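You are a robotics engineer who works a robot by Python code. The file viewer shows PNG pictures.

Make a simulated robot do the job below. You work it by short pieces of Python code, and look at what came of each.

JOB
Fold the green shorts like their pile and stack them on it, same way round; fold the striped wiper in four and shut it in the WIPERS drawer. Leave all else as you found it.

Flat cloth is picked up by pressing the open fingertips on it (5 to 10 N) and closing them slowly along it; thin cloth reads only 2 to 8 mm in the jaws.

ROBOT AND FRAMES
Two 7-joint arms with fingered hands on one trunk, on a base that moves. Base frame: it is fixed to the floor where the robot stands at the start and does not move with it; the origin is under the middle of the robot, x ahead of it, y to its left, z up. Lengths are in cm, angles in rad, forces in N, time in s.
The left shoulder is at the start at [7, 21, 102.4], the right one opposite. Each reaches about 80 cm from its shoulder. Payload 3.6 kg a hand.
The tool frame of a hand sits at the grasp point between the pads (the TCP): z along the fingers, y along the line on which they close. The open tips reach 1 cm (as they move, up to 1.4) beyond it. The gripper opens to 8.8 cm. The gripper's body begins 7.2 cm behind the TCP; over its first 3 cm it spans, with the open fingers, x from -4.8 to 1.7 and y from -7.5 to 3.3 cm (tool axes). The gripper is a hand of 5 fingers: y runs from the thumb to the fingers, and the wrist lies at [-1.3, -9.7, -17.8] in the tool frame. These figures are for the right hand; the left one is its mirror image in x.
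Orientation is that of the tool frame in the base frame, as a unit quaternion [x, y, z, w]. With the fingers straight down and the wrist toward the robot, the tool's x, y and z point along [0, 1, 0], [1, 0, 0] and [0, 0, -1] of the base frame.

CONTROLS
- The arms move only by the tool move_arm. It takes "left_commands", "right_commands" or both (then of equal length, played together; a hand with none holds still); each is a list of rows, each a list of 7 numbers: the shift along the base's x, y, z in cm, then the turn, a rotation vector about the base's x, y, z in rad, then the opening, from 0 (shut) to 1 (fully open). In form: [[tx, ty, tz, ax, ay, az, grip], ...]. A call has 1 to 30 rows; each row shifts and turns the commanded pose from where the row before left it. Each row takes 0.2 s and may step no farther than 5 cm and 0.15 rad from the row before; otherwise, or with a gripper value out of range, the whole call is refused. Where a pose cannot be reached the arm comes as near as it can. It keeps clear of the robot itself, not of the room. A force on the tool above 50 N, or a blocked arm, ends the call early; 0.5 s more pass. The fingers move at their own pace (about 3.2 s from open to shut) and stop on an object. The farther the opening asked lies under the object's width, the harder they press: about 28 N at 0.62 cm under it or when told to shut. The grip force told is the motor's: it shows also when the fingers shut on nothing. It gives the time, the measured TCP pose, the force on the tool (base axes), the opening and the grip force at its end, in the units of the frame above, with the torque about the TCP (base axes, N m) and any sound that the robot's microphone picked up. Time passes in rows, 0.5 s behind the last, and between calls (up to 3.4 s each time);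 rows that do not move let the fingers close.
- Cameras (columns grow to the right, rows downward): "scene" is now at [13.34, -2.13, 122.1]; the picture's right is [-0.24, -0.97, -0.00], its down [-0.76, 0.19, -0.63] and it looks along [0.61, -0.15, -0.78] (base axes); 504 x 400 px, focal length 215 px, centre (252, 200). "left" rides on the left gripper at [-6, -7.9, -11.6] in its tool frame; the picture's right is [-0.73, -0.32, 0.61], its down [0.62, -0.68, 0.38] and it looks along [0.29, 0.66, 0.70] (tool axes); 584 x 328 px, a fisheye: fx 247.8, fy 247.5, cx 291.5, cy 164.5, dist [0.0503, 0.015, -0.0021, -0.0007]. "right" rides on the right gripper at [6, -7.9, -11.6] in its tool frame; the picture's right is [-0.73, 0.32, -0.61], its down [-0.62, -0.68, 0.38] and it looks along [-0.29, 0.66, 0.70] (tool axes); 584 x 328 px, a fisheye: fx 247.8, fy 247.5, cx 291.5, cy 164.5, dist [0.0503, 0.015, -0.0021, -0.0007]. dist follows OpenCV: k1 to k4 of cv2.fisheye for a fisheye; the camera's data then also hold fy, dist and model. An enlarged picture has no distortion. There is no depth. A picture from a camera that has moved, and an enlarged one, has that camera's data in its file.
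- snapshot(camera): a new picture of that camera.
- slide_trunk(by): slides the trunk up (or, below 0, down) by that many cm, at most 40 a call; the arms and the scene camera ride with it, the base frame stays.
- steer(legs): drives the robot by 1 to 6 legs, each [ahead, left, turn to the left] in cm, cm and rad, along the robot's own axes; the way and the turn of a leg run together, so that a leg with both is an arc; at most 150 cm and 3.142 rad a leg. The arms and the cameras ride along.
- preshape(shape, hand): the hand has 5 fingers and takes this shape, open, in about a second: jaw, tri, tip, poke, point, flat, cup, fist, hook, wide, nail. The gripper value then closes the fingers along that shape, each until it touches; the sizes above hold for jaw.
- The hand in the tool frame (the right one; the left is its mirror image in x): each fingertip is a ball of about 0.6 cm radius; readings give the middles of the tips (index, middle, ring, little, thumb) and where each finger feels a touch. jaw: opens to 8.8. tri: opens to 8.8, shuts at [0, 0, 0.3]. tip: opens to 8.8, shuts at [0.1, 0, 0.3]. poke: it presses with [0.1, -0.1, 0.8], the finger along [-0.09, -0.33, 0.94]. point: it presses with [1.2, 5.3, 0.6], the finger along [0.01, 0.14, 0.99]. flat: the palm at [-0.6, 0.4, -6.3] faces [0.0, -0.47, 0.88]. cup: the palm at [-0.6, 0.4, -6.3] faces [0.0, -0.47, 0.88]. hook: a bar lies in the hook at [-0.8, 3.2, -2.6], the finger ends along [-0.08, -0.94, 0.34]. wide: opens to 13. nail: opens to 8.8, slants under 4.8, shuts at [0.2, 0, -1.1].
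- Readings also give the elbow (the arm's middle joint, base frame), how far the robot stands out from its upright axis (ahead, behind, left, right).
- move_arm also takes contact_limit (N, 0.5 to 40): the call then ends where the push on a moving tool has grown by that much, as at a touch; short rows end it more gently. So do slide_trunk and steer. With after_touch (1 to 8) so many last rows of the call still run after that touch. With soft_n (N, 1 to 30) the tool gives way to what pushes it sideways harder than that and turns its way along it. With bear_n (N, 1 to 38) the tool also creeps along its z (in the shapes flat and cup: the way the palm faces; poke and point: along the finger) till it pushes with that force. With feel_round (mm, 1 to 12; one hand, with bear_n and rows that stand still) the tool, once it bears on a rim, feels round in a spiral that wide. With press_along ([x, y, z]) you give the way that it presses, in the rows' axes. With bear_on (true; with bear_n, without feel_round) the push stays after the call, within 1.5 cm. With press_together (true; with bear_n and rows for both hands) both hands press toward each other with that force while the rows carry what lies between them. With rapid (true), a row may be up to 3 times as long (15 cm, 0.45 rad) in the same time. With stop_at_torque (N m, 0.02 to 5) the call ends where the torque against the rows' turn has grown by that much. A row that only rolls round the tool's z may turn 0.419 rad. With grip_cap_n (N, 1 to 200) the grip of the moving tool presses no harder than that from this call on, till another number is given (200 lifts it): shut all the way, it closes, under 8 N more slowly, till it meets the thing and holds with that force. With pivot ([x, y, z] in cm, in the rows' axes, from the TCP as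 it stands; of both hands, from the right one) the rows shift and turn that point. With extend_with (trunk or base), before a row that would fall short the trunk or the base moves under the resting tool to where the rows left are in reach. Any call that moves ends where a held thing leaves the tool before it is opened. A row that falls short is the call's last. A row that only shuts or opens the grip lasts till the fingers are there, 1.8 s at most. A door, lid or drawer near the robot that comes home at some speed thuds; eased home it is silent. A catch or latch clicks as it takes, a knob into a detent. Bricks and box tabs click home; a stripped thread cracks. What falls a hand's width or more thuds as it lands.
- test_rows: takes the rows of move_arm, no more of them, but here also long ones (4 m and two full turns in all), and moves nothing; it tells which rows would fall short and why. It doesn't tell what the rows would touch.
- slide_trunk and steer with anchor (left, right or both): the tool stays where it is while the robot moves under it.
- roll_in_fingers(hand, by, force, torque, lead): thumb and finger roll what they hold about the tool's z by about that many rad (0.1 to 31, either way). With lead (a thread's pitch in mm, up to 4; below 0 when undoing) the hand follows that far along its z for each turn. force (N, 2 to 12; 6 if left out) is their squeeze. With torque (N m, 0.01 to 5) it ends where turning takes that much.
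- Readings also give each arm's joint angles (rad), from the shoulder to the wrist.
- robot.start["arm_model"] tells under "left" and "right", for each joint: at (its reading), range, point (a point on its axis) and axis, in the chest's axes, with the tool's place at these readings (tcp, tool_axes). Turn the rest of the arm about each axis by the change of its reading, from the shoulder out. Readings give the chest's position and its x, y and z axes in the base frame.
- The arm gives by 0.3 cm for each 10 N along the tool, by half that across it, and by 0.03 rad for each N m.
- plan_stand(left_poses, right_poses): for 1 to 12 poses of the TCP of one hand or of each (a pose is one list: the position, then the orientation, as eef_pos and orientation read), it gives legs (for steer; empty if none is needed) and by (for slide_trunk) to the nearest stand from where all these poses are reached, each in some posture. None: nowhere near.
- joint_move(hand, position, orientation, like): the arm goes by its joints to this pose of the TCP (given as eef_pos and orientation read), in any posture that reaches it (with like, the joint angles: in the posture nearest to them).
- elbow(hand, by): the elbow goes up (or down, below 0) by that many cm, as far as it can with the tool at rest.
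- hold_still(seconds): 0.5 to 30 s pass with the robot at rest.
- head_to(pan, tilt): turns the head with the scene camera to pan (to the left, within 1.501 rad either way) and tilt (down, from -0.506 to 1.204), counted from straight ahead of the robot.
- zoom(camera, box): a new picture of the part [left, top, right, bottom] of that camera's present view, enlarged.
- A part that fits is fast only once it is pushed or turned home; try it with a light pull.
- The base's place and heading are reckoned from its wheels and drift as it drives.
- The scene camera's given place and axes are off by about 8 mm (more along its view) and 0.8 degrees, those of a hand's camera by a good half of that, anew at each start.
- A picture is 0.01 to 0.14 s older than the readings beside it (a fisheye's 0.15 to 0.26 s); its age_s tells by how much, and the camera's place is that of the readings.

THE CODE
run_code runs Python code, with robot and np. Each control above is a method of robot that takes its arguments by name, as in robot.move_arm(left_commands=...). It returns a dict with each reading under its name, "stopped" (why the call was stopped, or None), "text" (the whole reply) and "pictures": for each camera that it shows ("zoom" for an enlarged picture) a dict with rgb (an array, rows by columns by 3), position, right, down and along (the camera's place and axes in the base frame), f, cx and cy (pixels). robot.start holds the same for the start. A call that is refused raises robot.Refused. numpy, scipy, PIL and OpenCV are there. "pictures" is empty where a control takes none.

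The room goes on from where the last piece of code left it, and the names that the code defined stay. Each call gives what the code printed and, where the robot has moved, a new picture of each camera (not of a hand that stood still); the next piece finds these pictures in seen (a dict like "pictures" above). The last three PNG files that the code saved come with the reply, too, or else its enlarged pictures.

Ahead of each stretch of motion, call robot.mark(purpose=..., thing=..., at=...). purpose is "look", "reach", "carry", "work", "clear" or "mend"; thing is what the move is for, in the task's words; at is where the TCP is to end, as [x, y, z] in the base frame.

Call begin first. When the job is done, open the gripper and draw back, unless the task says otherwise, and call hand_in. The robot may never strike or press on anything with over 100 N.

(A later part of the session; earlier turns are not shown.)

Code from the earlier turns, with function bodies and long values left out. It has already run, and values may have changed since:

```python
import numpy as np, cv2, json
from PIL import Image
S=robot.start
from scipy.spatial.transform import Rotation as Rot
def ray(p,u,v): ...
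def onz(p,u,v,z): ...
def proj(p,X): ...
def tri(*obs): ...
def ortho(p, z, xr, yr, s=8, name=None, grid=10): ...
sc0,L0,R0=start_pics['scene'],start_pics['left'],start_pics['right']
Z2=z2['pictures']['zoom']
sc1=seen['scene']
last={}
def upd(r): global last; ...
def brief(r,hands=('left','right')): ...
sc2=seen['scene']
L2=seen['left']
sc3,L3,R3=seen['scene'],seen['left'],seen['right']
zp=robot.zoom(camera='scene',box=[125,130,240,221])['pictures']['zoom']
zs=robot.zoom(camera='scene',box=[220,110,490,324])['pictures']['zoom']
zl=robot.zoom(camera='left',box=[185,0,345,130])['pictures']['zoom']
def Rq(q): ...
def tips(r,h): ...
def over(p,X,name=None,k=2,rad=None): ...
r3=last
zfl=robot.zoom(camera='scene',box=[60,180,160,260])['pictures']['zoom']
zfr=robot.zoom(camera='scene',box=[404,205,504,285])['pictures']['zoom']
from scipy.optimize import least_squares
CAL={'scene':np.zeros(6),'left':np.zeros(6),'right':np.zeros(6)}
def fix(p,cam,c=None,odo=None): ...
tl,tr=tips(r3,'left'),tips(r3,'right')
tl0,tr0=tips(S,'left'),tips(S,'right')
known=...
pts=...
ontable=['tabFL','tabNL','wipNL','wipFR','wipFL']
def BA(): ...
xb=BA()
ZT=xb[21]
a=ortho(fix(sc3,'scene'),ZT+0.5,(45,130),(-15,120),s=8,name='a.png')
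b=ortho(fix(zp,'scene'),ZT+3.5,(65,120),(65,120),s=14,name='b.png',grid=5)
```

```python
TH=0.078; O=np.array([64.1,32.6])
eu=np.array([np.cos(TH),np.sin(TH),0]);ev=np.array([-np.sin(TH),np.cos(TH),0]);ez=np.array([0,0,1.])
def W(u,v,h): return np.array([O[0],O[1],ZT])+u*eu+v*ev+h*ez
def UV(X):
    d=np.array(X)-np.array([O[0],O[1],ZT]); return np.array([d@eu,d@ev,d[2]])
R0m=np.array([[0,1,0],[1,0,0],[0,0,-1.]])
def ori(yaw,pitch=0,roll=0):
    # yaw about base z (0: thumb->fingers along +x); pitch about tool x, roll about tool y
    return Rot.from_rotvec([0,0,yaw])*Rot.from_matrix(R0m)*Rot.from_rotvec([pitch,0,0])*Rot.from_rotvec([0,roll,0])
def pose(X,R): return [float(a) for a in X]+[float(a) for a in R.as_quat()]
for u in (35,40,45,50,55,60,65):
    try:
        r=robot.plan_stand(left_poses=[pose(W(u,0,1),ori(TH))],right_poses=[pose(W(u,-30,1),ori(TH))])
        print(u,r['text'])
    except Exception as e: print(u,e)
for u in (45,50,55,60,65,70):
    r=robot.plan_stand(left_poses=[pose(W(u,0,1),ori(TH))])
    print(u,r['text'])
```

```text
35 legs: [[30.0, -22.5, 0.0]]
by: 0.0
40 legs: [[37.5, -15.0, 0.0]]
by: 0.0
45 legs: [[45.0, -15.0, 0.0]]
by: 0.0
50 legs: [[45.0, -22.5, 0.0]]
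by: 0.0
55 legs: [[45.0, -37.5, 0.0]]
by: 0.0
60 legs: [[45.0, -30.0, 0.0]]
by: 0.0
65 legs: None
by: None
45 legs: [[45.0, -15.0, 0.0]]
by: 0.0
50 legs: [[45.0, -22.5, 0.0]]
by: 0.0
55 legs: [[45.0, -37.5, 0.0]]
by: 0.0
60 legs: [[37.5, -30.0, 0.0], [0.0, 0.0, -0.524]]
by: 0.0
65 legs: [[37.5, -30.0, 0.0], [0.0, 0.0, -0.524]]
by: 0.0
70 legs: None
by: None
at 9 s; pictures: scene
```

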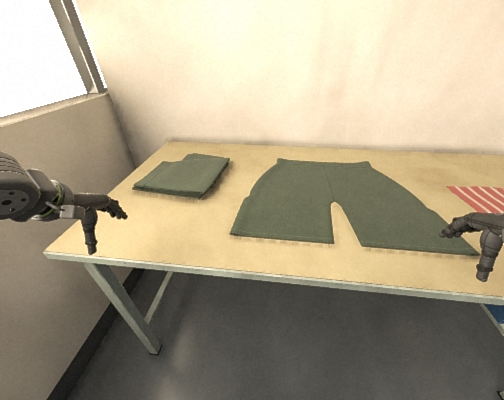

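```python
AM=S['arm_model']
def rodr(a,t):
    K=np.array([[0,-a[2],a[1]],[a[2],0,-a[0]],[-a[1],a[0],0]]);return np.eye(3)+np.sin(t)*K+(1-np.cos(t))*K@K
_M={h:dict(at=np.array(AM[h]['at']),P=np.array(AM[h]['point']),A=np.array(AM[h]['axis'])/np.linalg.norm(AM[h]['axis'],axis=1)[:,None],tcp=np.array(AM[h]['tcp']),T=Rot.from_matrix(np.array(AM[h]['tool_axes']).T).as_matrix(),rg=np.array(AM[h]['range'])) for h in ('left','right')}
def fk(h,q):
    m=_M[h];R=np.eye(3);t=np.zeros(3);P=[];A=[]
    for i in range(7):
        p=R@m['P'][i]+t;a=R@m['A'][i];P.append(p);A.append(a)
        Ri=rodr(a,q[i]-m['at'][i]);R=Ri@R;t=Ri@(t-p)+p
    return R@m['tcp']+t,R@m['T'],np.array(P),np.array(A)
def ik(h,X,R,q0,it=60,marg=0.06):
    m=_M[h];q=np.array(q0,float);lo=m['rg'][:,0]+marg;hi=m['rg'][:,1]-marg;lo[3]=0.3
    mid=(lo+hi)/2
    for k in range(it):
        p,T,P,A=fk(h,q)
        e=np.concatenate([X-p,20*Rot.from_matrix(R@T.T).as_rotvec()])
        if np.linalg.norm(e)<0.05 and k>3: break
        J=np.vstack([np.cross(A,p-P).T,20*A.T])
        n=np.linalg.norm(e); e2=e*min(1,8/n)
        free=np.ones(7,bool)
        for _ in range(3):
            Jf=J*free
            dq=Jf.T@np.linalg.solve(Jf@Jf.T+1.0*np.eye(6),e2)
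            bad=((q+dq>hi)|(q+dq<lo))&free
            if not bad.any(): break
            free&=~bad
        q=np.clip(q+dq,lo,hi)
    p,T,P,A=fk(h,q)
    return q,np.linalg.norm(np.concatenate([X-p,20*Rot.from_matrix(R@T.T).as_rotvec()]))
def chest(stand):  # stand: u,v,heading rel. to table frame, chest z
    c=W(stand[0],stand[1],0);c[2]=stand[3];return c,Rot.from_rotvec([0,0,TH+stand[2]]).as_matrix()
QN={'left':np.array(last['left_joint angles']),'right':np.array(last['right_joint angles'])}
def solve(h,stand,X,R,q0=None):
    c,C=chest(stand)
    q,e=ik(h,C.T@(X-c),C.T@R.as_matrix(),QN[h] if q0 is None else q0)
    p,T,P,A=fk(h,q)
    return q,e,np.array([UV(C@x+c) for x in (P[1],P[3],P[5],p)])
for h in ('left','right'):
    p,T,P,A=fk(h,QN[h]);c=np.array(last['chest position']);C=np.array(last['chest axes']).T
    print(h,QN[h],(C@p+c).round(2),last[h+'_eef_pos'],np.linalg.norm(P[3]-P[1]),np.linalg.norm(P[5]-P[3]),(T.T@(P[5]-p)).round(1))
print(UV([7.7,46.8,ZT]))
# farthest reach of left hand, fingers down, by yaw and trunk height (robot square at origin)
for zc in (92,102.4,112,122):
  for yaw in (-1.57,-1.0,-0.5,0,0.5,1.0):
    out=[]
    for v in (-10,5,21,35):
        best=None;q=QN['left']
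        for u in np.arange(35,85,1.5):
            q2,e,_=solve('left',(0,0,0,zc),W(u,v,1),ori(TH+yaw),q)
            if e<0.3: best=u;q=q2
        out.append(best)
    print(zc,yaw,out)
```

```text
left [ 2.278  1.576 -1.951  2.224  1.374 -1.321  0.674] [47.16 85.98 93.51] [47.41, 85.9, 93.39] 30.814244056874294 29.261290514425838 [  1.3  -9.7 -17.8]
right [ 2.494  1.524 -2.204  2.196  1.37  -1.276  0.698] [54.69 16.55 93.37] [54.97, 16.44, 93.26] 30.813959045119162 29.266600326172007 [ -1.3  -9.7 -17.8]
[-55.12204093  18.55156606   0.        ]
92 -1.57 [np.float64(60.5), np.float64(63.5), np.float64(60.5), np.float64(48.5)]
92 -1.0 [np.float64(65.0), np.float64(69.5), np.float64(69.5), np.float64(65.0)]
92 -0.5 [np.float64(68.0), np.float64(72.5), np.float64(72.5), np.float64(69.5)]
92 0 [np.float64(66.5), np.float64(74.0), np.float64(75.5), np.float64(74.0)]
92 0.5 [np.float64(60.5), np.float64(71.0), np.float64(74.0), np.float64(68.0)]
92 1.0 [None, np.float64(60.5), np.float64(71.0), np.float64(63.5)]
102.4 -1.57 [np.float64(60.5), np.float64(65.0), np.float64(63.5), np.float64(56.0)]
102.4 -1.0 [np.float64(66.5), np.float64(69.5), np.float64(69.5), np.float64(66.5)]
102.4 -0.5 [np.float64(68.0), np.float64(72.5), np.float64(74.0), np.float64(71.0)]
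102.4 0 [np.float64(68.0), np.float64(74.0), np.float64(75.5), np.float64(74.0)]
102.4 0.5 [np.float64(62.0), np.float64(72.5), np.float64(75.5), np.float64(65.0)]
102.4 1.0 [None, np.float64(66.5), np.float64(72.5), np.float64(60.5)]
112 -1.57 [np.float64(60.5), np.float64(63.5), np.float64(63.5), np.float64(57.5)]
112 -1.0 [np.float64(65.0), np.float64(69.5), np.float64(68.0), np.float64(65.0)]
112 -0.5 [np.float64(66.5), np.float64(72.5), np.float64(72.5), np.float64(69.5)]
112 0 [np.float64(66.5), np.float64(72.5), np.float64(75.5), np.float64(72.5)]
112 0.5 [np.float64(62.0), np.float64(71.0), np.float64(74.0), np.float64(74.0)]
112 1.0 [None, np.float64(66.5), np.float64(71.0), np.float64(71.0)]
122 -1.57 [np.float64(56.0), np.float64(60.5), np.float64(60.5), np.float64(56.0)]
122 -1.0 [np.float64(62.0), np.float64(66.5), np.float64(65.0), np.float64(62.0)]
122 -0.5 [np.float64(63.5), np.float64(69.5), np.float64(69.5), np.float64(66.5)]
122 0 [np.float64(63.5), np.float64(69.5), np.float64(72.5), np.float64(69.5)]
122 0.5 [np.float64(57.5), np.float64(68.0), np.float64(71.0), np.float64(71.0)]
122 1.0 [None, np.float64(63.5), np.float64(68.0), np.float64(68.0)]
at 9 s; pictures: none, as the robot has not moved
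```

```python
scf=fix(zs,'scene')
for n,(u,v) in dict(LhemO=(18,232),LlegI=(213,250),RlegI=(265,255),RhemO=(487,269),crotch=(213,171),waistL=(107,90),waistR=(277,97),waistMid=(190,98),bandL=(106,101),bandR=(283,108),Lside=(54,162),Rside=(398,187)).items():
    print(n,UV(onz(scf,u,v,ZT+0.6)).round(1))
for (u,v) in ((0,297),(250,320),(500,346)): print('edge',UV(onz(scf,u,v,ZT)).round(1))
def path_ik(h,stand,poses,q0=None):
    q=QN[h] if q0 is None else q0;out=[]
    for X,R in poses:
        q,e,J=solve(h,stand,X,R,q);out.append((q,e,J))
    return out
def pre(h,stand,X,R,n=8):
    # blend from the present body-relative pose to the target
    c,C=chest(stand);p,T,_,_=fk(h,QN[h]);X0=C@p+c;Ra=Rot.from_matrix(C@T);d=(R*Ra.inv()).as_rotvec()
    return [(X0+(X-X0)*k/n,Rot.from_rotvec(d*k/n)*Ra) for k in range(1,n+1)]
np.set_printoptions(suppress=True,linewidth=200)
for zc in (102.4,110,117):
  for hd in (-0.3,-0.55):
    for va in (22,32):
      st=(-31,va,hd,zc)
      s=''
      for yl,rl in ((-0.8,0),(-1.2,0),(-1.2,0.3),(-1.57,0.4)):
        q,e,J=path_ik('left',st,pre('left',st,W(44,17,1),ori(TH+yl,0,rl)))[-1]; s+=f' L({yl},{rl}) {e:.1f}'
      for yr in (0.8,1.2,1.57):
        q,e,J=path_ik('right',st,pre('right',st,W(3,28,1),ori(TH+yr)))[-1]; s+=f' R({yr}) {e:.1f}'
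      print(st,s)
print((ori(-1.57,0,0.4).as_matrix()).round(2))
```

```text
LhemO [ 0.1 31.7  0.6]
LlegI [-0.3  3.6  0.6]
RlegI [-0.4 -3.5  0.6]
RhemO [  0.4 -32.2   0.6]
crotch [18.6  0.2  0.6]
waistL [48.9 19.7  0.6]
waistR [ 49.4 -19.9   0.6]
waistMid [46.7  0.3  0.6]
bandL [43.2 19.8  0.6]
bandR [ 44.  -19.6   0.6]
Lside [18.2 28.6  0.6]
Rside [ 17.4 -29.8   0.6]
edge [-10.9  31.9   0. ]
edge [-10.6   0.9   0. ]
edge [-10.8 -26.5   0. ]
(-31, 22, -0.3, 102.4)  L(-0.8,0) 0.0 L(-1.2,0) 1.3 L(-1.2,0.3) 0.0 L(-1.57,0.4) 0.0 R(0.8) 0.0 R(1.2) 0.0 R(1.57) 0.0
(-31, 32, -0.3, 102.4)  L(-0.8,0) 1.5 L(-1.2,0) 3.8 L(-1.2,0.3) 1.1 L(-1.57,0.4) 1.3 R(0.8) 0.0 R(1.2) 0.0 R(1.57) 0.0
(-31, 22, -0.55, 102.4)  L(-0.8,0) 0.0 L(-1.2,0) 0.0 L(-1.2,0.3) 0.0 L(-1.57,0.4) 0.0 R(0.8) 0.0 R(1.2) 0.0 R(1.57) 0.0
(-31, 32, -0.55, 102.4)  L(-0.8,0) 0.0 L(-1.2,0) 0.0 L(-1.2,0.3) 0.0 L(-1.57,0.4) 0.0 R(0.8) 0.0 R(1.2) 0.0 R(1.57) 0.0
(-31, 22, -0.3, 110)  L(-0.8,0) 0.0 L(-1.2,0) 3.5 L(-1.2,0.3) 0.0 L(-1.57,0.4) 0.0 R(0.8) 0.0 R(1.2) 0.0 R(1.57) 0.0
(-31, 32, -0.3, 110)  L(-0.8,0) 4.0 L(-1.2,0) 6.2 L(-1.2,0.3) 1.5 L(-1.57,0.4) 1.7 R(0.8) 0.0 R(1.2) 0.0 R(1.57) 0.0
(-31, 22, -0.55, 110)  L(-0.8,0) 0.0 L(-1.2,0) 0.0 L(-1.2,0.3) 0.0 L(-1.57,0.4) 0.0 R(0.8) 0.0 R(1.2) 0.0 R(1.57) 0.0
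(-31, 32, -0.55, 110)  L(-0.8,0) 0.0 L(-1.2,0) 0.1 L(-1.2,0.3) 0.0 L(-1.57,0.4) 0.0 R(0.8) 0.0 R(1.2) 0.0 R(1.57) 0.0
(-31, 22, -0.3, 117)  L(-0.8,0) 1.2 L(-1.2,0) 3.9 L(-1.2,0.3) 0.0 L(-1.57,0.4) 1.2 R(0.8) 0.0 R(1.2) 0.0 R(1.57) 0.0
(-31, 32, -0.3, 117)  L(-0.8,0) 4.4 L(-1.2,0) 5.8 L(-1.2,0.3) 4.5 L(-1.57,0.4) 4.6 R(0.8) 0.0 R(1.2) 0.0 R(1.57) 0.0
(-31, 22, -0.55, 117)  L(-0.8,0) 0.0 L(-1.2,0) 0.0 L(-1.2,0.3) 0.0 L(-1.57,0.4) 0.0 R(0.8) 0.0 R(1.2) 0.0 R(1.57) 0.0
(-31, 32, -0.55, 117)  L(-0.8,0) 0.0 L(-1.2,0) 1.4 L(-1.2,0.3) 0.0 L(-1.57,0.4) 0.0 R(0.8) 0.0 R(1.2) 0.0 R(1.57) 0.0
[[ 0.92  0.    0.39]
 [ 0.   -1.    0.  ]
 [ 0.39  0.   -0.92]]
at 9 s; pictures: none, as the robot has not moved
```

```python
def cur(h,r=None):
    r=r or last
    return np.array(r[h+'_eef_pos'],float),Rot.from_quat(r[h+'_orientation'])
def stand_now(r=None):
    r=r or last
    x,y,a=r['robot x, y, heading'];p=UV([x,y,ZT]);return (p[0],p[1],a-TH,r['chest position'][2])
def as_now(st,X,R):
    # pose that, at the present stand, is body-relative what (X,R) is at stand st
    c,C=chest(st);c0,C0=chest(stand_now())
    return C0@C.T@(X-c)+c0,Rot.from_matrix(C0@C.T)*R
def longrows(h,poses,g=1):
    X0,R0_=cur(h);rows=[]
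    for X,R in poses:
        rows.append([*map(float,X-X0),*map(float,(R*R0_.inv()).as_rotvec()),g]);X0,R0_=X,R
    return rows
def test(st,Lp=None,Rp=None,show=True):
    kw={}
    if Lp: kw['left_commands']=longrows('left',[as_now(st,*p) for p in Lp])
    if Rp: kw['right_commands']=longrows('right',[as_now(st,*p) for p in Rp])
    t=robot.test_rows(**kw)['text']
    t='\n'.join(l for l in t.split('\n') if 'fingertips at' not in l)
    if show: print(np.round(st,2),t)
    return t
print(stand_now())
for st in [(-31,26,-0.55,104),(-31,21,-0.55,104),(-31,24,-0.4,104),(-31,18,-0.4,104),(-33,24,-0.55,104)]:
    Lp=[(W(44.5,17,12),ori(TH-1.35,0,0.2)),(W(44.5,17,1),ori(TH-1.35,0,0.2)),(W(44.5,14.3,1),ori(TH-1.35,0,0.2)),(W(44.5,7,8),ori(TH-1.35,0,0.35)),(W(44.5,0,13),ori(TH-1.35,0,0.5))]
    Rp=[(W(3,22,10),ori(TH+1.3)),(W(3,29,1),ori(TH+1.3)),(W(3,26,1),ori(TH+1.3)),(W(3,13,14),ori(TH+1.4)),(W(3,0,25),ori(TH+1.4))]
    test(st,Lp,Rp)
```

```text
(np.float64(-55.12126172322283), np.float64(18.56153565952906), 0.016, 102.42)
[-31.    26.    -0.55 104.  ] every row is in reach
[-31.    21.    -0.55 104.  ] every row is in reach
[-31.   24.   -0.4 104. ] left hand would fall short: row 5 (row 5: the arm is stretched; short by 4.3 cm and 0.07 rad; no clear posture reaches the last pose from here; it does with the base 10.0 cm ahead and 0.0 to the left; it does with the tool turned by [0.0, -0.489, -0.175] rad about the base axes; with extend_with the robot looks for a place from which the rows are in reach)
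[-31.   18.   -0.4 104. ] every row is in reach
[-33.    24.    -0.55 104.  ] every row is in reach
at 9 s; pictures: scene
```

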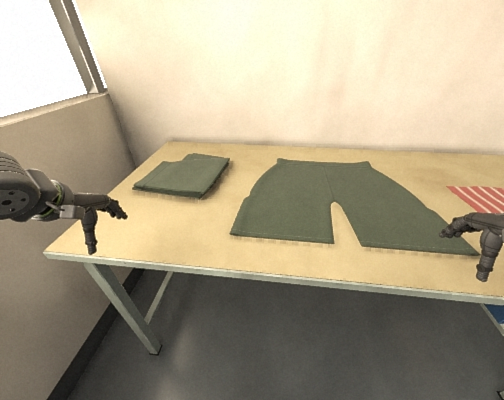

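```python
def segd(a,b,c,d):
    t=np.linspace(0,1,25);P=a+np.outer(t,b-a);Q=c+np.outer(t,d-c)
    return np.linalg.norm(P[:,None]-Q[None],axis=2).min()
Lp=[(W(44.5,17,12),ori(TH-1.35,0,0.2)),(W(44.5,17,1),ori(TH-1.35,0,0.2)),(W(44.5,14.3,1),ori(TH-1.35,0,0.2)),(W(44.5,7,8),ori(TH-1.35,0,0.3)),(W(44.5,0,13),ori(TH-1.35,0,0.4)),(W(44.5,-7,8),ori(TH-1.35,0,0.4)),(W(44.5,-13.5,2),ori(TH-1.35,0,0.4))]
Rp=[(W(3,22,10),ori(TH+1.3)),(W(3,29,1),ori(TH+1.3)),(W(3,26,1),ori(TH+1.3)),(W(3,13,14),ori(TH+1.4)),(W(3,0,25),ori(TH+1.4)),(W(3,-13,14),ori(TH+1.4,0.25)),(W(3,-25,2),ori(TH+1.4,0.5))]
for st in [(-31,18,-0.55,104),(-31,14,-0.55,104),(-31,10,-0.55,104),(-31,6,-0.55,104),(-33,14,-0.55,104),(-33,10,-0.55,104),(-32,16,-0.75,104),(-32,12,-0.75,104)]:
    t=test(st,Lp,Rp,show=False);print(st,t[:330])
    a=path_ik('left',st,pre('left',st,*Lp[0])+Lp)[8:];b=path_ik('right',st,pre('right',st,*Rp[0])+Rp)[8:]
    JL,JR=a[1][2],b[1][2]
    d=min(segd(JL[i],JL[i+1],JR[j],JR[j+1]) for i in range(3) for j in (1,2))
    print('   dist',round(d,1),'L elbow',JL[1].round(0),'R elbow',JR[1].round(0),'errs',[round(x[1],1) for x in a],[round(x[1],1) for x in b])
print(ori(1.57,0.5).as_matrix().round(2))
```

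```text
(-31, 18, -0.55, 104) left hand would fall short: row 7 (row 7: the arm is stretched; short by 6.7 cm and 0.0 rad; no clear posture reaches the last pose from here; it does with the base 10.0 cm ahead and 0.0 to the left; with extend_with the robot looks for a place from which the rows are in reach)
   dist 17.0 L elbow [15. 41. 23.] R elbow [-6. -9. 22.] errs [np.float64(0.0), np.float64(0.0), np.float64(0.0), np.float64(0.0), np.float64(0.0), np.float64(0.0), np.float64(2.9)] [np.float64(0.0), np.float64(0.0), np.float64(0.0), np.float64(0.0), np.float64(0.0), np.float64(0.0), np.float64(0.0)]
(-31, 14, -0.55, 104) left hand would fall short: row 7 (row 7: the arm is stretched; short by 1.5 cm and 0.0 rad; no clear posture reaches the last pose from here; it does with the base 10.0 cm ahead and 0.0 to the left; it does with the tool turned by [0.052, -0.506, -0.14] rad about the base axes; with extend_with the robot looks for a place from 
   dist 19.7 L elbow [15. 39. 24.] R elbow [ -7. -16.  19.] errs [np.float64(0.0), np.float64(0.0), np.float64(0.0), np.float64(0.0), np.float64(0.0), np.float64(0.0), np.float64(1.3)] [np.float64(0.0), np.float64(5.2), np.float64(0.0), np.float64(0.0), np.float64(0.0), np.float64(0.0), np.float64(0.0)]
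(-31, 10, -0.55, 104) right hand would fall short: row 2, 3 (row 2: joint 2 at its end (1 is at the shoulder); short by 6.2 cm and 0.0 rad; another posture of the arm reaches the last pose; with extend_with the robot looks for a place from which the rows are in reach)
   dist 17.5 L elbow [14. 38. 24.] R elbow [ -6. -16.  20.] errs [np.float64(0.0), np.float64(0.0), np.float64(0.0), np.float64(0.0), np.float64(0.0), np.float64(0.0), np.float64(0.0)] [np.float64(0.0), np.float64(5.3), np.float64(3.2), np.float64(0.0), np.float64(0.0), np.float64(0.0), np.float64(0.0)]
(-31, 6, -0.55, 104) right hand would fall short: row 1, 2, 3, 4 (row 1: joint 4 at its end (1 is at the shoulder); short by 49.2 cm and 1.292 rad; another posture of the arm reaches the last pose; with extend_with the robot looks for a place from which the rows are in reach)
   dist 17.9 L elbow [13. 35. 24.] R elbow [ -6. -19.  20.] errs [np.float64(0.0), np.float64(0.0), np.float64(0.0), np.float64(0.0), np.float64(0.0), np.float64(0.0), np.float64(0.0)] [np.float64(5.8), np.float64(8.0), np.float64(5.9), np.float64(0.0), np.float64(0.0), np.float64(0.0), np.float64(0.0)]
(-33, 14, -0.55, 104) left hand would fall short: row 7 (row 7: the arm is stretched; short by 5.8 cm and 0.0 rad; no clear posture reaches the last pose from here; it does with the base 10.0 cm ahead and 0.0 to the left; with extend_with the robot looks for a place from which the rows are in reach)
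   dist 19.1 L elbow [13. 37. 23.] R elbow [ -9. -15.  18.] errs [np.float64(0.0), np.float64(0.0), np.float64(0.0), np.float64(0.0), np.float64(0.0), np.float64(0.0), np.float64(2.6)] [np.float64(0.0), np.float64(5.0), np.float64(0.0), np.float64(0.0), np.float64(0.0), np.float64(0.0), np.float64(0.0)]
(-33, 10, -0.55, 104) left hand would fall short: row 7 (row 7: the arm is stretched; short by 0.7 cm and 0.0 rad; no clear posture reaches the last pose from here; it does with the base 10.0 cm ahead and 0.0 to the left; it does with the tool turned by [0.401, -0.332, 0.0] rad about the base axes; with extend_with the robot looks for a place from wh
   dist 16.9 L elbow [13. 35. 23.] R elbow [ -8. -15.  19.] errs [np.float64(0.0), np.float64(0.0), np.float64(0.0), np.float64(0.0), np.float64(0.0), np.float64(0.0), np.float64(1.1)] [np.float64(0.0), np.float64(5.1), np.float64(3.0), np.float64(0.0), np.float64(0.0), np.float64(0.0), np.float64(0.0)]
(-32, 16, -0.75, 104) right hand would fall short: row 2, 3 (row 2: joint 2 at its end (1 is at the shoulder); short by 7.5 cm and 0.0 rad; another posture of the arm reaches the last pose; with extend_with the robot looks for a place from which the rows are in reach)
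   dist 17.5 L elbow [15. 40. 24.] R elbow [-13. -13.  15.] errs [np.float64(0.0), np.float64(0.0), np.float64(0.0), np.float64(0.0), np.float64(0.0), np.float64(0.0), np.float64(0.0)] [np.float64(0.0), np.float64(4.7), np.float64(2.7), np.float64(0.0), np.float64(0.0), np.float64(0.0), np.float64(0.0)]
(-32, 12, -0.75, 104) right hand would fall short: row 1, 2, 3, 4 (row 1: joint 4 at its end (1 is at the shoulder); short by 50.7 cm and 1.466 rad; another posture of the arm reaches the last pose; with extend_with the robot looks for a place from which the rows are in reach)
   dist 20.7 L elbow [14. 38. 24.] R elbow [-15. -21.  14.] errs [np.float64(0.0), np.float64(0.0), np.float64(0.0), np.float64(0.0), np.float64(0.0), np.float64(0.0), np.float64(0.0)] [np.float64(6.7), np.float64(11.7), np.float64(9.7), np.float64(0.0), np.float64(0.0), np.float64(0.0), np.float64(0.0)]
[[-1.    0.   -0.  ]
 [ 0.    0.88 -0.48]
 [ 0.   -0.48 -0.88]]
at 9 s; pictures: scene
```

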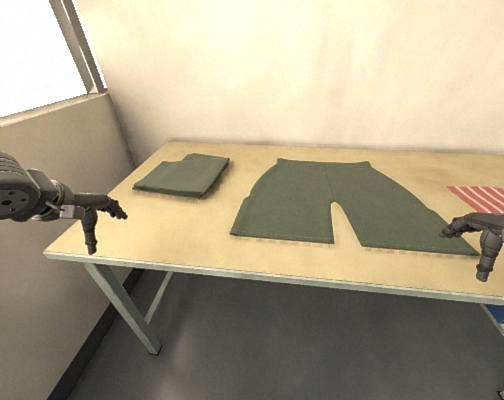

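```python
from scipy.interpolate import PchipInterpolator
from scipy.spatial.transform import Slerp
GR={'left':1.0,'right':1.0}
def mkrows(way,step=4.0,rstep=0.13,ease=True,nmin=1,tail=0):
    # way: {hand:[(X,R,g),...]} same number of waypoints; smooth path from the present pose
    hs=list(way);n=len(way[hs[0]])
    full={h:[(*cur(h),GR[h])]+list(way[h]) for h in hs}
    seg=[max(1e-3,*[max(np.linalg.norm(full[h][i+1][0]-full[h][i][0])/step,(full[h][i+1][1]*full[h][i][1].inv()).magnitude()/rstep) for h in hs]) for i in range(n)]
    T=np.concatenate([[0],np.cumsum(seg)]);N=max(nmin,int(np.ceil(T[-1])))+(1 if ease and T[-1]>2 else 0)
    while True:
        w=np.ones(N)
        if ease and N>3: w[0]=w[-1]=0.5
        ts=np.concatenate([[0],np.cumsum(w)])/w.sum()*T[-1];ts[-1]=T[-1];out={};ok=True
        for h in hs:
            P=PchipInterpolator(T,np.array([f[0] for f in full[h]]))(ts)
            Rs=Slerp(T,Rot.concatenate([f[1] for f in full[h]]))(ts)
            G=np.interp(ts,T,[f[2] for f in full[h]])
            rows=[[*map(float,P[i+1]-P[i]),*map(float,(Rs[i+1]*Rs[i].inv()).as_rotvec()),float(np.clip(G[i+1],0,1))] for i in range(N)]
            if max(np.linalg.norm(r[:3]) for r in rows)>4.95 or max(np.linalg.norm(r[3:6]) for r in rows)>0.148: ok=False
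            out[h+'_commands']=rows+[[0,0,0,0,0,0,rows[-1][6]]]*tail
        if ok: return out
        N+=1
def run(kw,quiet=False,**opt):
    r=upd(robot.move_arm(**kw,**opt))
    for h in ('left','right'):
        if h+'_commands' in kw: GR[h]=kw[h+'_commands'][-1][6]
    if not quiet: rep(r)
    return r
def rep(r=None):
    r=r or last
    print('t',r['t'],'stopped',r['stopped'],'stand',np.round(stand_now(r),2))
    for h in ('left','right'):
        print('  ',h,'uvh',UV(r[h+'_eef_pos']).round(2),'F',r[h+'_force'],'open',r[h+'_opening'],'gf',r[h+'_gripper_force'],'elbow',UV(r[h+'_elbow']).round(0))
    for k in r:
        if k not in S: print('   ',k,r[k])
def chk(kw):
    t=robot.test_rows(**kw)['text'];t='\n'.join(l for l in t.split('\n') if 'fingertips at' not in l and 'pictures' not in l);print(len(list(kw.values())[0]),'rows:',t);return 'every row is in reach' in t
ST1=(-32,19,-0.5,102.42)
RL=ori(TH-1.35,0,0.15);RR=ori(TH+1.35)
way={'left':[(*as_now(ST1,W(40,20,12),RL),0.6)],'right':[(*as_now(ST1,W(3,20,11),RR),0.6)]}
kw=mkrows(way)
print([np.round(UV(way[h][0][0]),1) for h in way])
if chk(kw):
    robot.mark(purpose='reach',thing='green shorts',at=list(map(float,W(3,29,1))))
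    r=run(kw)
    print(r['stands out'])
```

```text
[array([ 7., 55., 12.]), array([-25.2,  36.7,  11. ])]
16 rows: every row is in reach
t 14.0 stopped None stand [-55.12  18.56   0.02 102.44]
   left uvh [ 7.03 55.01 11.96] F [-1.3, 0.3, -0.2] open 5.28 gf 0.2 elbow [-30.  64.  27.]
   right uvh [-25.11  36.75  11.04] F [0.3, -0.2, 0.0] open 5.22 gf 0.1 elbow [-19.  -1.  32.]
    left joints allow a turn about the tool's z of [0.524, -2.269]
    right joints allow a turn about the tool's z of [1.571, -1.047]
[68.0, 27.0, 52.0, 27.0]
at 14 s; pictures: scene, right, left
```

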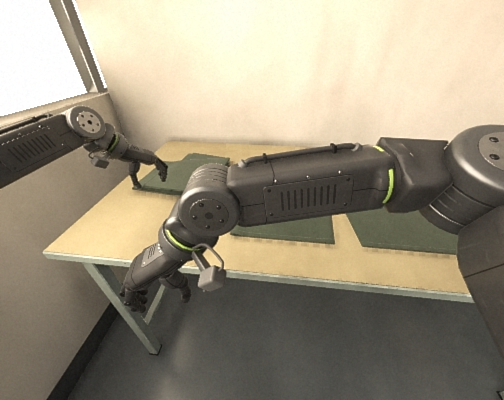

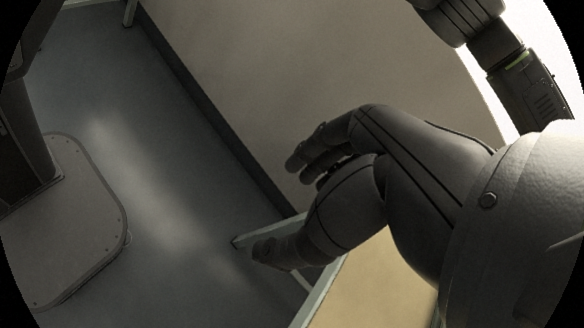

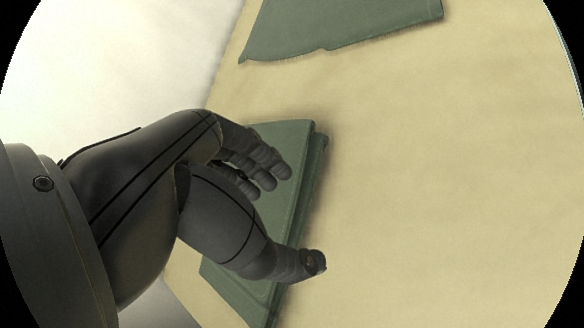

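```python
L4,R4=seen['left'],seen['right'];r4=last
im=cv2.resize(np.clip(R4['rgb'].astype(float)*2.2,0,255).astype(np.uint8),None,fx=2,fy=2,interpolation=cv2.INTER_CUBIC)
c,C=chest(stand_now());Rf=fix(R4,'right')
for zz,col in ((81.7,(255,0,0)),(90,(0,255,0))):
    for xx in (-5,5,13):
        P=[C@np.array([xx,yy,0])+np.array([c[0],c[1],zz]) for yy in np.arange(-15,15.1,5)]
        uv=proj(Rf,P)*2
        cv2.polylines(im,[uv.astype(np.int32)],False,col,1);cv2.putText(im,str(xx),tuple(uv[-1].astype(int)),0,0.5,col,1)
Image.fromarray(im).save('a.png')
Image.fromarray(cv2.resize(L4['rgb'],None,fx=2,fy=2,interpolation=cv2.INTER_CUBIC)).save('b.png')
for uv in ((63,178),(128,235),(42,310)):
    for z in (20,25,30): print(uv,z,(C.T@(onz(Rf,*uv,z)-c)).round(1)[:2],end='; ')
    print()
print(C.T@(Rf['position']-c))
```

```text
(63, 178) 20 [-6.7 12. ]; (63, 178) 25 [-4.7 11.8]; (63, 178) 30 [-2.7 11.6]; 
(128, 235) 20 [19.9 18.5]; (128, 235) 25 [20.4 17.9]; (128, 235) 30 [20.8 17.3]; 
(42, 310) 20 [ 20.7 -15.7]; (42, 310) 25 [ 21.  -14.2]; (42, 310) 30 [ 21.4 -12.8]; 
[27.18664988  8.711978    1.85146379]
at 14 s; pictures: a.png, b.png
```

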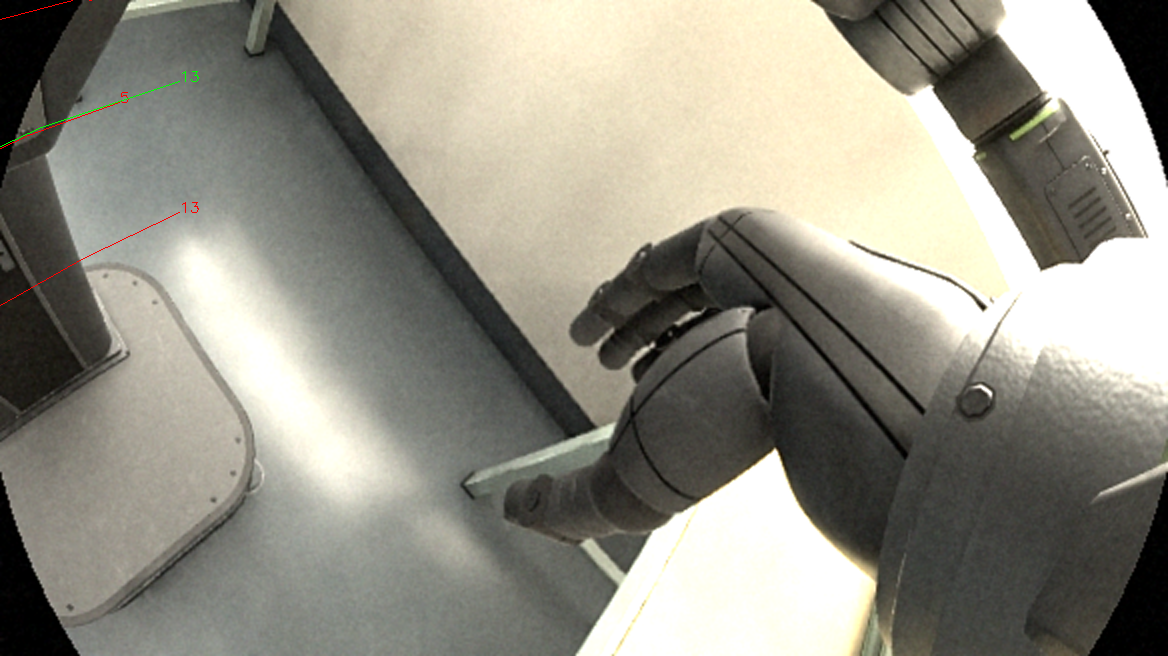

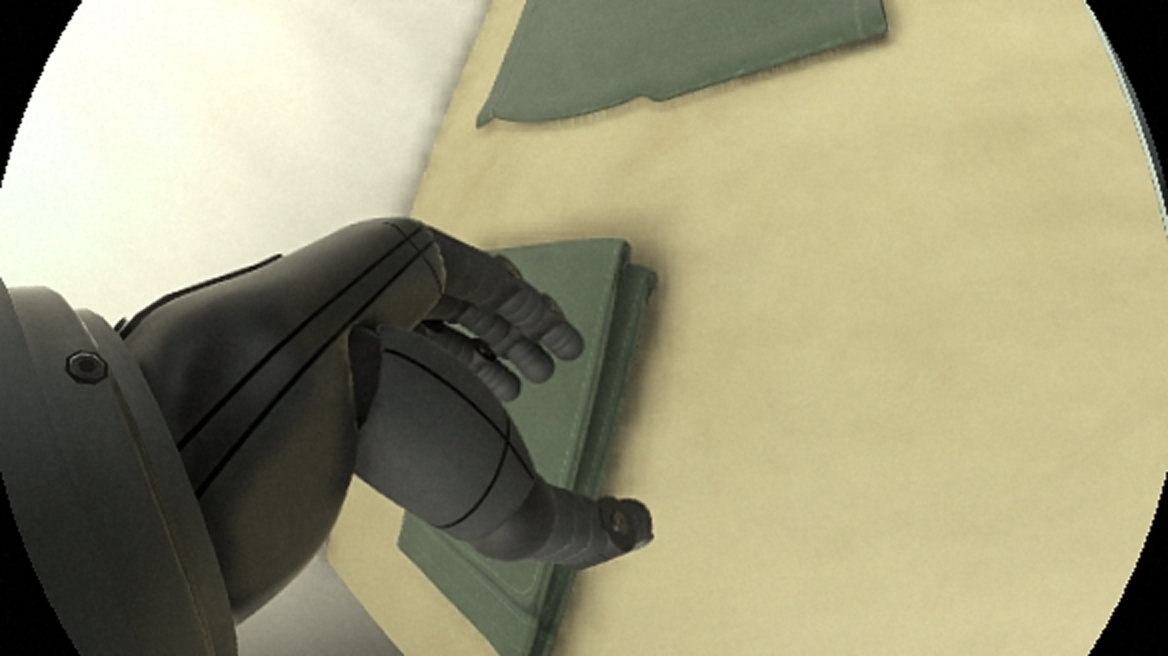

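```python
pts['LhemO'].append(('left',L4,1,443.5,17.5,1))
pts['pileWF'].append(('left',L4,1,199,272.5,1))
pts['pileNR']=[('scene',zp,1,344,275,3),('left',zl,1,483,233,3),('left',L4,1,313,120.5,1)]
pts['pileNRb']=[('scene',zp,1,328,300,4),('left',zl,1,490,285,6),('left',L4,1,328,137,1.5)]
pts['waistL']=[('scene',zs,1,107,90,1.5),('left',L4,1,238.5,62.5,1),('scene',sc2,0,268,113,1)]
pts['pileWN']=[('scene',zp,1,38,243,3),('scene',sc3,1,133,186,1),('scene',sc1,0,150,113,1)]
xb=BA()
names=list(pts)
for i,n in enumerate(names):
    if n.startswith(('pile','waist','Lhem')): print(n,UV(xb[22+3*i:25+3*i]).round(1))
def leg_to(st,r=None):
    s=stand_now(r);d=np.array([st[0]-s[0],st[1]-s[1]]);da=st[2]-s[2]
    a=s[2]+da/2;k=1 if abs(da)<1e-4 else (da/2)/np.sin(da/2)
    return [float(k*(d[0]*np.cos(a)+d[1]*np.sin(a))),float(k*(-d[0]*np.sin(a)+d[1]*np.cos(a))),float(da)]
ST1=(-31,19,-0.5,102.42)
print(leg_to(ST1))
robot.mark(purpose='reach',thing='green shorts',at=list(map(float,W(41,20,12))))
r=upd(robot.steer(legs=[leg_to(ST1)]));rep()
```

```text
{'scene': array([-0.638, -1.046, -1.262,  0.004, -0.007,  0.002]), 'left': array([0.156, 0.115, 0.366, 0.005, 0.   , 0.001]), 'right': array([ 0.331,  0.303,  0.006, -0.008,  0.001,  0.004])} odo [-0.158 -1.072  0.002] table 81.81 rms 0.6672476670930338 4.842755001639186
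LhemO [61.5 64.2 82.5]
RlegI [64.1 29.  82.1]
LlegI [63.8 36.2 82.1]
waistR [112.8  17.4  83.1]
pileFR [103.1  75.8  84.4]
pileWF [ 95.4 102.9  84.3]
pileHF [105.7  96.   83.5]
tabFL [120.8 115.2  81.8]
tabNL [ 47.1 110.3  81.8]
wipNL [ 60.2 -10.8  81.9]
wipFR [103.4 -37.   81.8]
wipFL [100.4  -7.2  81.8]
hL [ 54.2 -20.8  72.6]
hR [ 55.2 -36.1  73. ]
drBL [57.3 -8.6 66.5]
drBR [ 60.  -47.2  67.4]
pileNR [76.  77.2 84.8]
pileNRb [75.1 78.5 82.8]
waistL [110.   55.8  82.8]
pileWN [ 76.6 103.8  84.1]
LhemO [-0.1 31.7  0.9]
waistR [ 47.4 -18.9   1.5]
pileFR [42.3 40.1  2.7]
pileWF [36.7 67.6  2.7]
pileHF [46.4 59.9  1.9]
pileNR [15.4 43.6  3.2]
pileNRb [14.5 44.9  1.2]
waistL [47.6 19.5  1.1]
pileWN [18.  70.   2.4]
[23.573968133885902, 6.275613635137093, -0.516]
t 16.4 stopped None stand [-31.    19.15  -0.52 102.44]
   left uvh [41.07 18.56 11.89] F [-1.7, 0.7, -0.4] open 5.28 gf 0.1 elbow [14. 45. 27.]
   right uvh [ 4.04 19.22 11.03] F [0.0, -0.3, 0.0] open 5.22 gf 0.1 elbow [-10. -17.  32.]
at 16 s; pictures: scene, right, left
```

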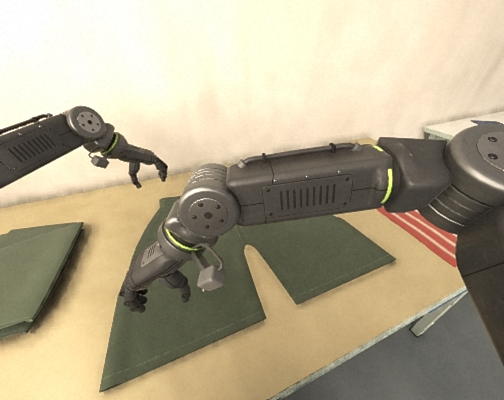

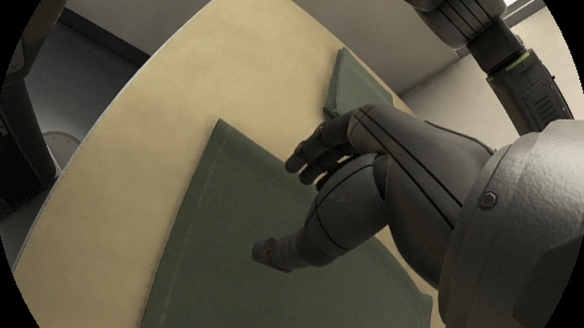

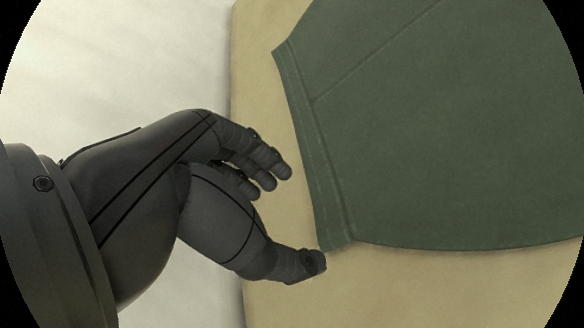

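```python
sc5,L5,R5=seen['scene'],seen['left'],seen['right'];r5=last
def orthoT(p,h,ur,vr,s=10,name=None,grid=5,gain=1.0,marks=()):
    us=np.arange(ur[1],ur[0],-1/s);vs=np.arange(vr[1],vr[0],-1/s)
    UU,VV=np.meshgrid(us,vs,indexing='ij')
    X=W(0,0,h)+UU.reshape(-1,1)*eu+VV.reshape(-1,1)*ev
    uv=proj(p,X).astype(np.float32)
    im=cv2.remap(np.ascontiguousarray(p['rgb']),uv[:,0].reshape(UU.shape),uv[:,1].reshape(UU.shape),cv2.INTER_CUBIC)
    im=np.clip(im.astype(float)*gain,0,255).astype(np.uint8);ov=im.copy()
    gu=np.arange(np.ceil(ur[0]/grid)*grid,ur[1],grid);gv=np.arange(np.ceil(vr[0]/grid)*grid,vr[1],grid)
    for x in gu: r_=int(round((ur[1]-x)*s));cv2.line(ov,(0,r_),(im.shape[1],r_),(0,255,255),1)
    for y in gv: c=int(round((vr[1]-y)*s));cv2.line(ov,(c,0),(c,im.shape[0]),(0,255,255),1)
    im=cv2.addWeighted(im,0.78,ov,0.22,0)
    for x in gu: cv2.putText(im,str(int(x)),(2,int(round((ur[1]-x)*s))-2),0,0.4,(0,0,255),1)
    for y in gv: cv2.putText(im,str(int(y)),(int(round((vr[1]-y)*s))+2,12),0,0.4,(0,0,255),1)
    for m in marks: cv2.drawMarker(im,(int(round((vr[1]-m[1])*s)),int(round((ur[1]-m[0])*s))),(255,0,0),cv2.MARKER_CROSS,9,1)
    if name: Image.fromarray(im).save(name)
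    return im
a=orthoT(fix(L5,'left'),0.6,(25,55),(-25,35),s=14,gain=1.3)
b=orthoT(fix(R5,'right'),0.6,(-13,22),(-15,45),s=14,gain=1.3)
Image.fromarray(np.vstack([a,b])).save('a.png')
orthoT(fix(sc5,'scene'),0.6,(-15,55),(-40,70),s=9,name='b.png',grid=10)
print('hem corner',UV(tri((fix(sc5,'scene'),101,392),(fix(R5,'right'),219,119))[0]),tri((fix(sc5,'scene'),101,392),(fix(R5,'right'),219,119))[1])
t=tri((fix(sc5,'scene'),161,198),(fix(R5,'right'),432,296),(fix(L5,'left'),320,252));print('waist corner',UV(t[0]),t[1])
print(last['left_fingertips'],last['right_fingertips'])
```

```text
hem corner [ 0.02410558 31.49387748  0.31082066] [0.1, 0.1]
waist corner [47.88469506 18.08376285  0.99082066] [0.28, 0.18, 0.11]
[[-0.55, 3.21, 0.43], [0.93, 3.39, 0.32], [2.33, 3.3, 0.01], [3.6, 3.37, -1.06], [-0.02, -3.3, 0.14]] [[0.49, 3.14, 0.37], [-0.88, 3.2, 0.2], [-2.26, 3.3, -0.08], [-3.65, 3.39, -1.01], [-0.09, -3.24, 0.15]]
at 16 s; pictures: a.png, b.png
```

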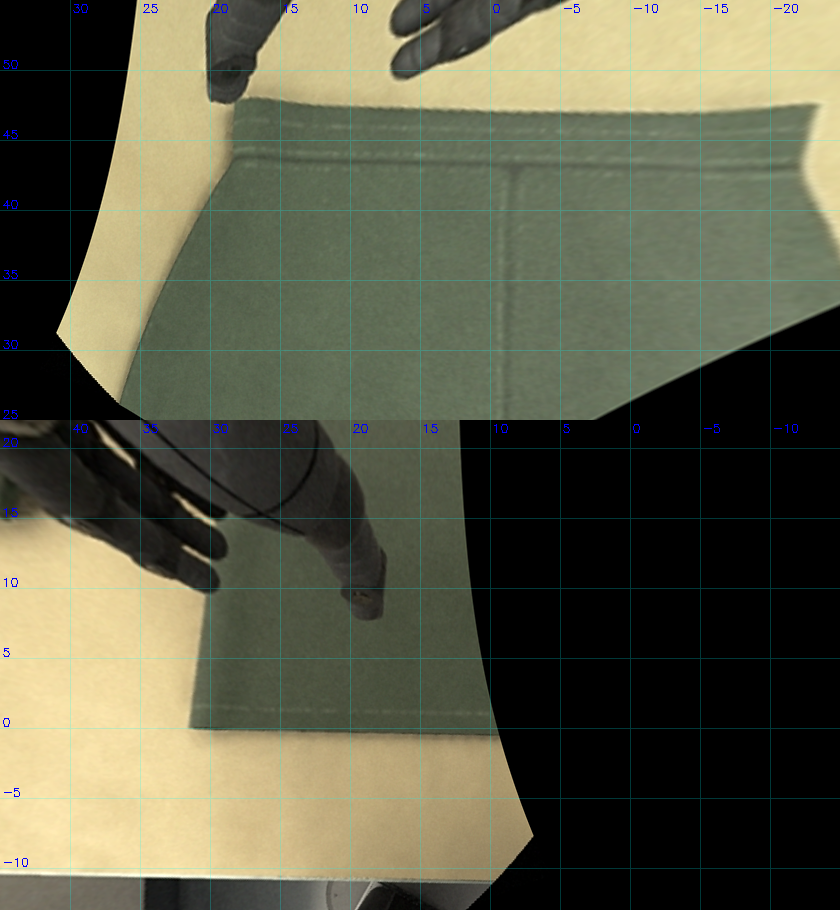

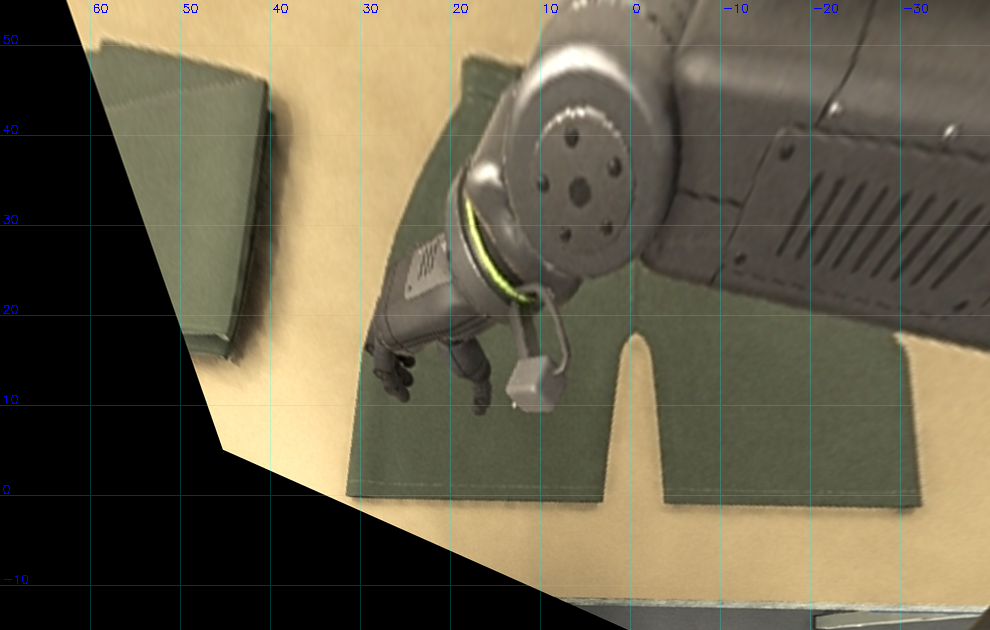

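```python
def reframe(du,dv,dth):
    global O,TH,eu,ev
    O=W(du,dv,0)[:2].copy();TH=TH+dth
    eu=np.array([np.cos(TH),np.sin(TH),0]);ev=np.array([-np.sin(TH),np.cos(TH),0])
reframe(-0.65,-0.45,-0.021)
RL=ori(TH-1.35,0,0.08);RR=ori(TH+1.35)
way={'left':[(W(44,17.3,7),RL,0.6),(W(44.6,17.0,3),RL,0.6)],'right':[(W(3.4,27,7),RR,0.6),(W(3.3,28.7,2.6),RR,0.6)]}
kw=mkrows(way,step=3.5)
if chk(kw):
    robot.mark(purpose='reach',thing='green shorts',at=list(map(float,W(3.3,28.7,1.5))))
    r=run(kw)
```

```text
5 rows: every row is in reach
t 17.9 stopped None stand [-30.75  18.96  -0.5  102.85]
   left uvh [44.57 17.03  3.04] F [-0.8, 0.6, 0.0] open 5.28 gf 0.1 elbow [16. 39. 23.]
   right uvh [ 3.25 28.74  2.64] F [-0.1, 0.0, 0.0] open 5.22 gf 0.0 elbow [-5. -9. 22.]
    left joints allow a turn about the tool's z of [0.175, -2.443]
    right joints allow a turn about the tool's z of [0.873, -0.873]
at 18 s; pictures: scene, right, left
```

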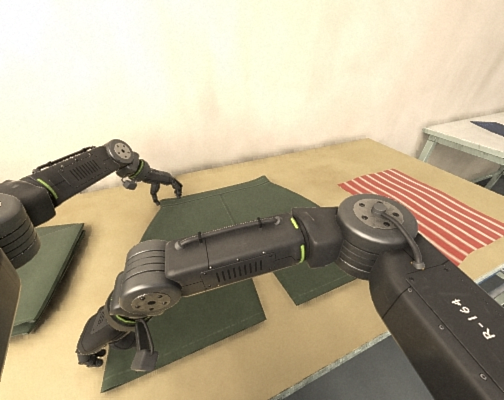

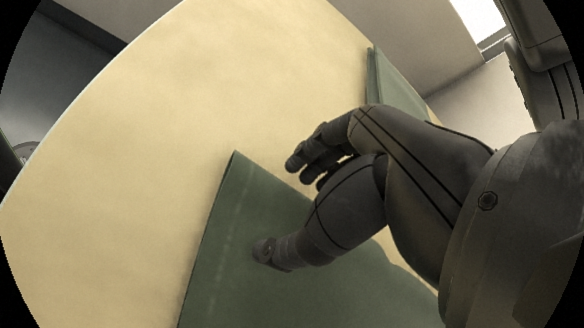

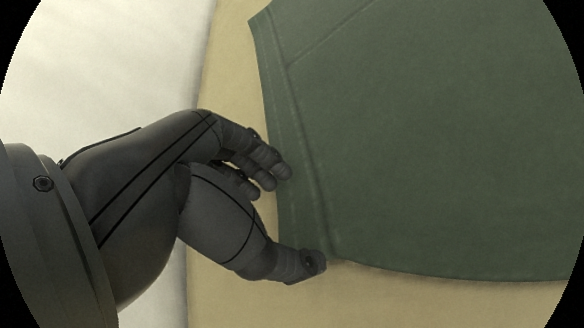

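```python
def land(h,hh,ur,vr,s=20,p=None,gain=1.3):
    p=p or seen[h];T=[UV(x) for x in tips(last,h)]
    return orthoT(fix(p,h),hh,ur,vr,s=s,gain=gain,marks=[T[0],T[1],T[2],T[4]])
Image.fromarray(np.hstack([land('left',0.6,(35,55),(5,28)),land('right',0.4,(-6,14),(17,40))])).save('a.png')
robot.mark(purpose='work',thing='green shorts',at=list(map(float,W(3.3,28.7,1.3))))
z0=[[0,0,0,0,0,0,0.6]]*9
r=run(dict(left_commands=z0,right_commands=z0),bear_n=7)
print(r['text'])
```

```text
t 20.4 stopped None stand [-30.75  18.96  -0.5  102.86]
   left uvh [44.7  17.06  1.54] F [-1.5, 0.7, 6.1] open 5.22 gf 0.1 elbow [16. 39. 22.]
   right uvh [ 3.2  28.78  1.43] F [0.5, 0.8, 7.9] open 5.5 gf 0.5 elbow [-5. -9. 22.]
    left_mean force [-1.11, 0.48, 2.36]
    right_mean force [0.09, 0.18, 3.54]
    left joints allow a turn about the tool's z of [0.175, -2.443]
    right joints allow a turn about the tool's z of [1.047, -0.873]
t: 20.4
left_eef_pos: [107.14, 51.68, 83.19]
left_orientation: [0.989, 0.141, 0.04, -0.002]
left_force: [-1.5, 0.7, 6.1]
left_mean force: [-1.11, 0.48, 2.36]
left_wrist_torque: [-0.17, -0.17, 0.04]
left_opening: 5.22
left_gripper_force: 0.1
left_shape: jaw
left_fingertips: [[-0.5, 3.21, 0.29], [0.9, 3.25, 0.38], [2.33, 3.3, 0.01], [3.6, 3.37, -1.06], [-0.02, -3.3, 0.14]]
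left_joint angles: [1.63, 0.766, -1.791, 0.826, 2.21, -0.988, -0.995]
left_elbow: [77.1, 72.2, 103.7]
right_eef_pos: [65.04, 61.02, 83.08]
right_orientation: [0.081, 0.997, -0.004, 0.002]
right_force: [0.5, 0.8, 7.9]
right_mean force: [0.09, 0.18, 3.54]
right_wrist_torque: [-0.29, 0.01, 0.03]
right_opening: 5.5
right_gripper_force: 0.5
right_shape: jaw
right_fingertips: [[0.49, 3.14, 0.37], [-0.88, 3.2, 0.2], [-2.26, 3.3, -0.08], [-3.65, 3.39, -1.01], [-0.07, -3.26, 0.26]]
right_joint angles: [1.593, -0.201, -1.644, 1.745, 1.497, -0.855, 0.124]
right_elbow: [59.5, 22.6, 103.3]
left joints allow a turn about the tool's z of: [0.175, -2.443]
right joints allow a turn about the tool's z of: [1.047, -0.873]
trunk travel left (down, up): [-56.4, 37.6]
robot x, y, heading: [31.71, 49.28, -0.442]
stands out: [73.0, 27.0, 48.0, 27.0]
chest position: [31.97, 49.19, 102.86]
chest axes: [[0.9033, -0.429, -0.0016], [0.429, 0.9033, -0.0013], [0.002, 0.0005, 1.0]]
head pan, tilt: [0.099, 0.649]
at 20 s; pictures: scene, right, left, a.png
```

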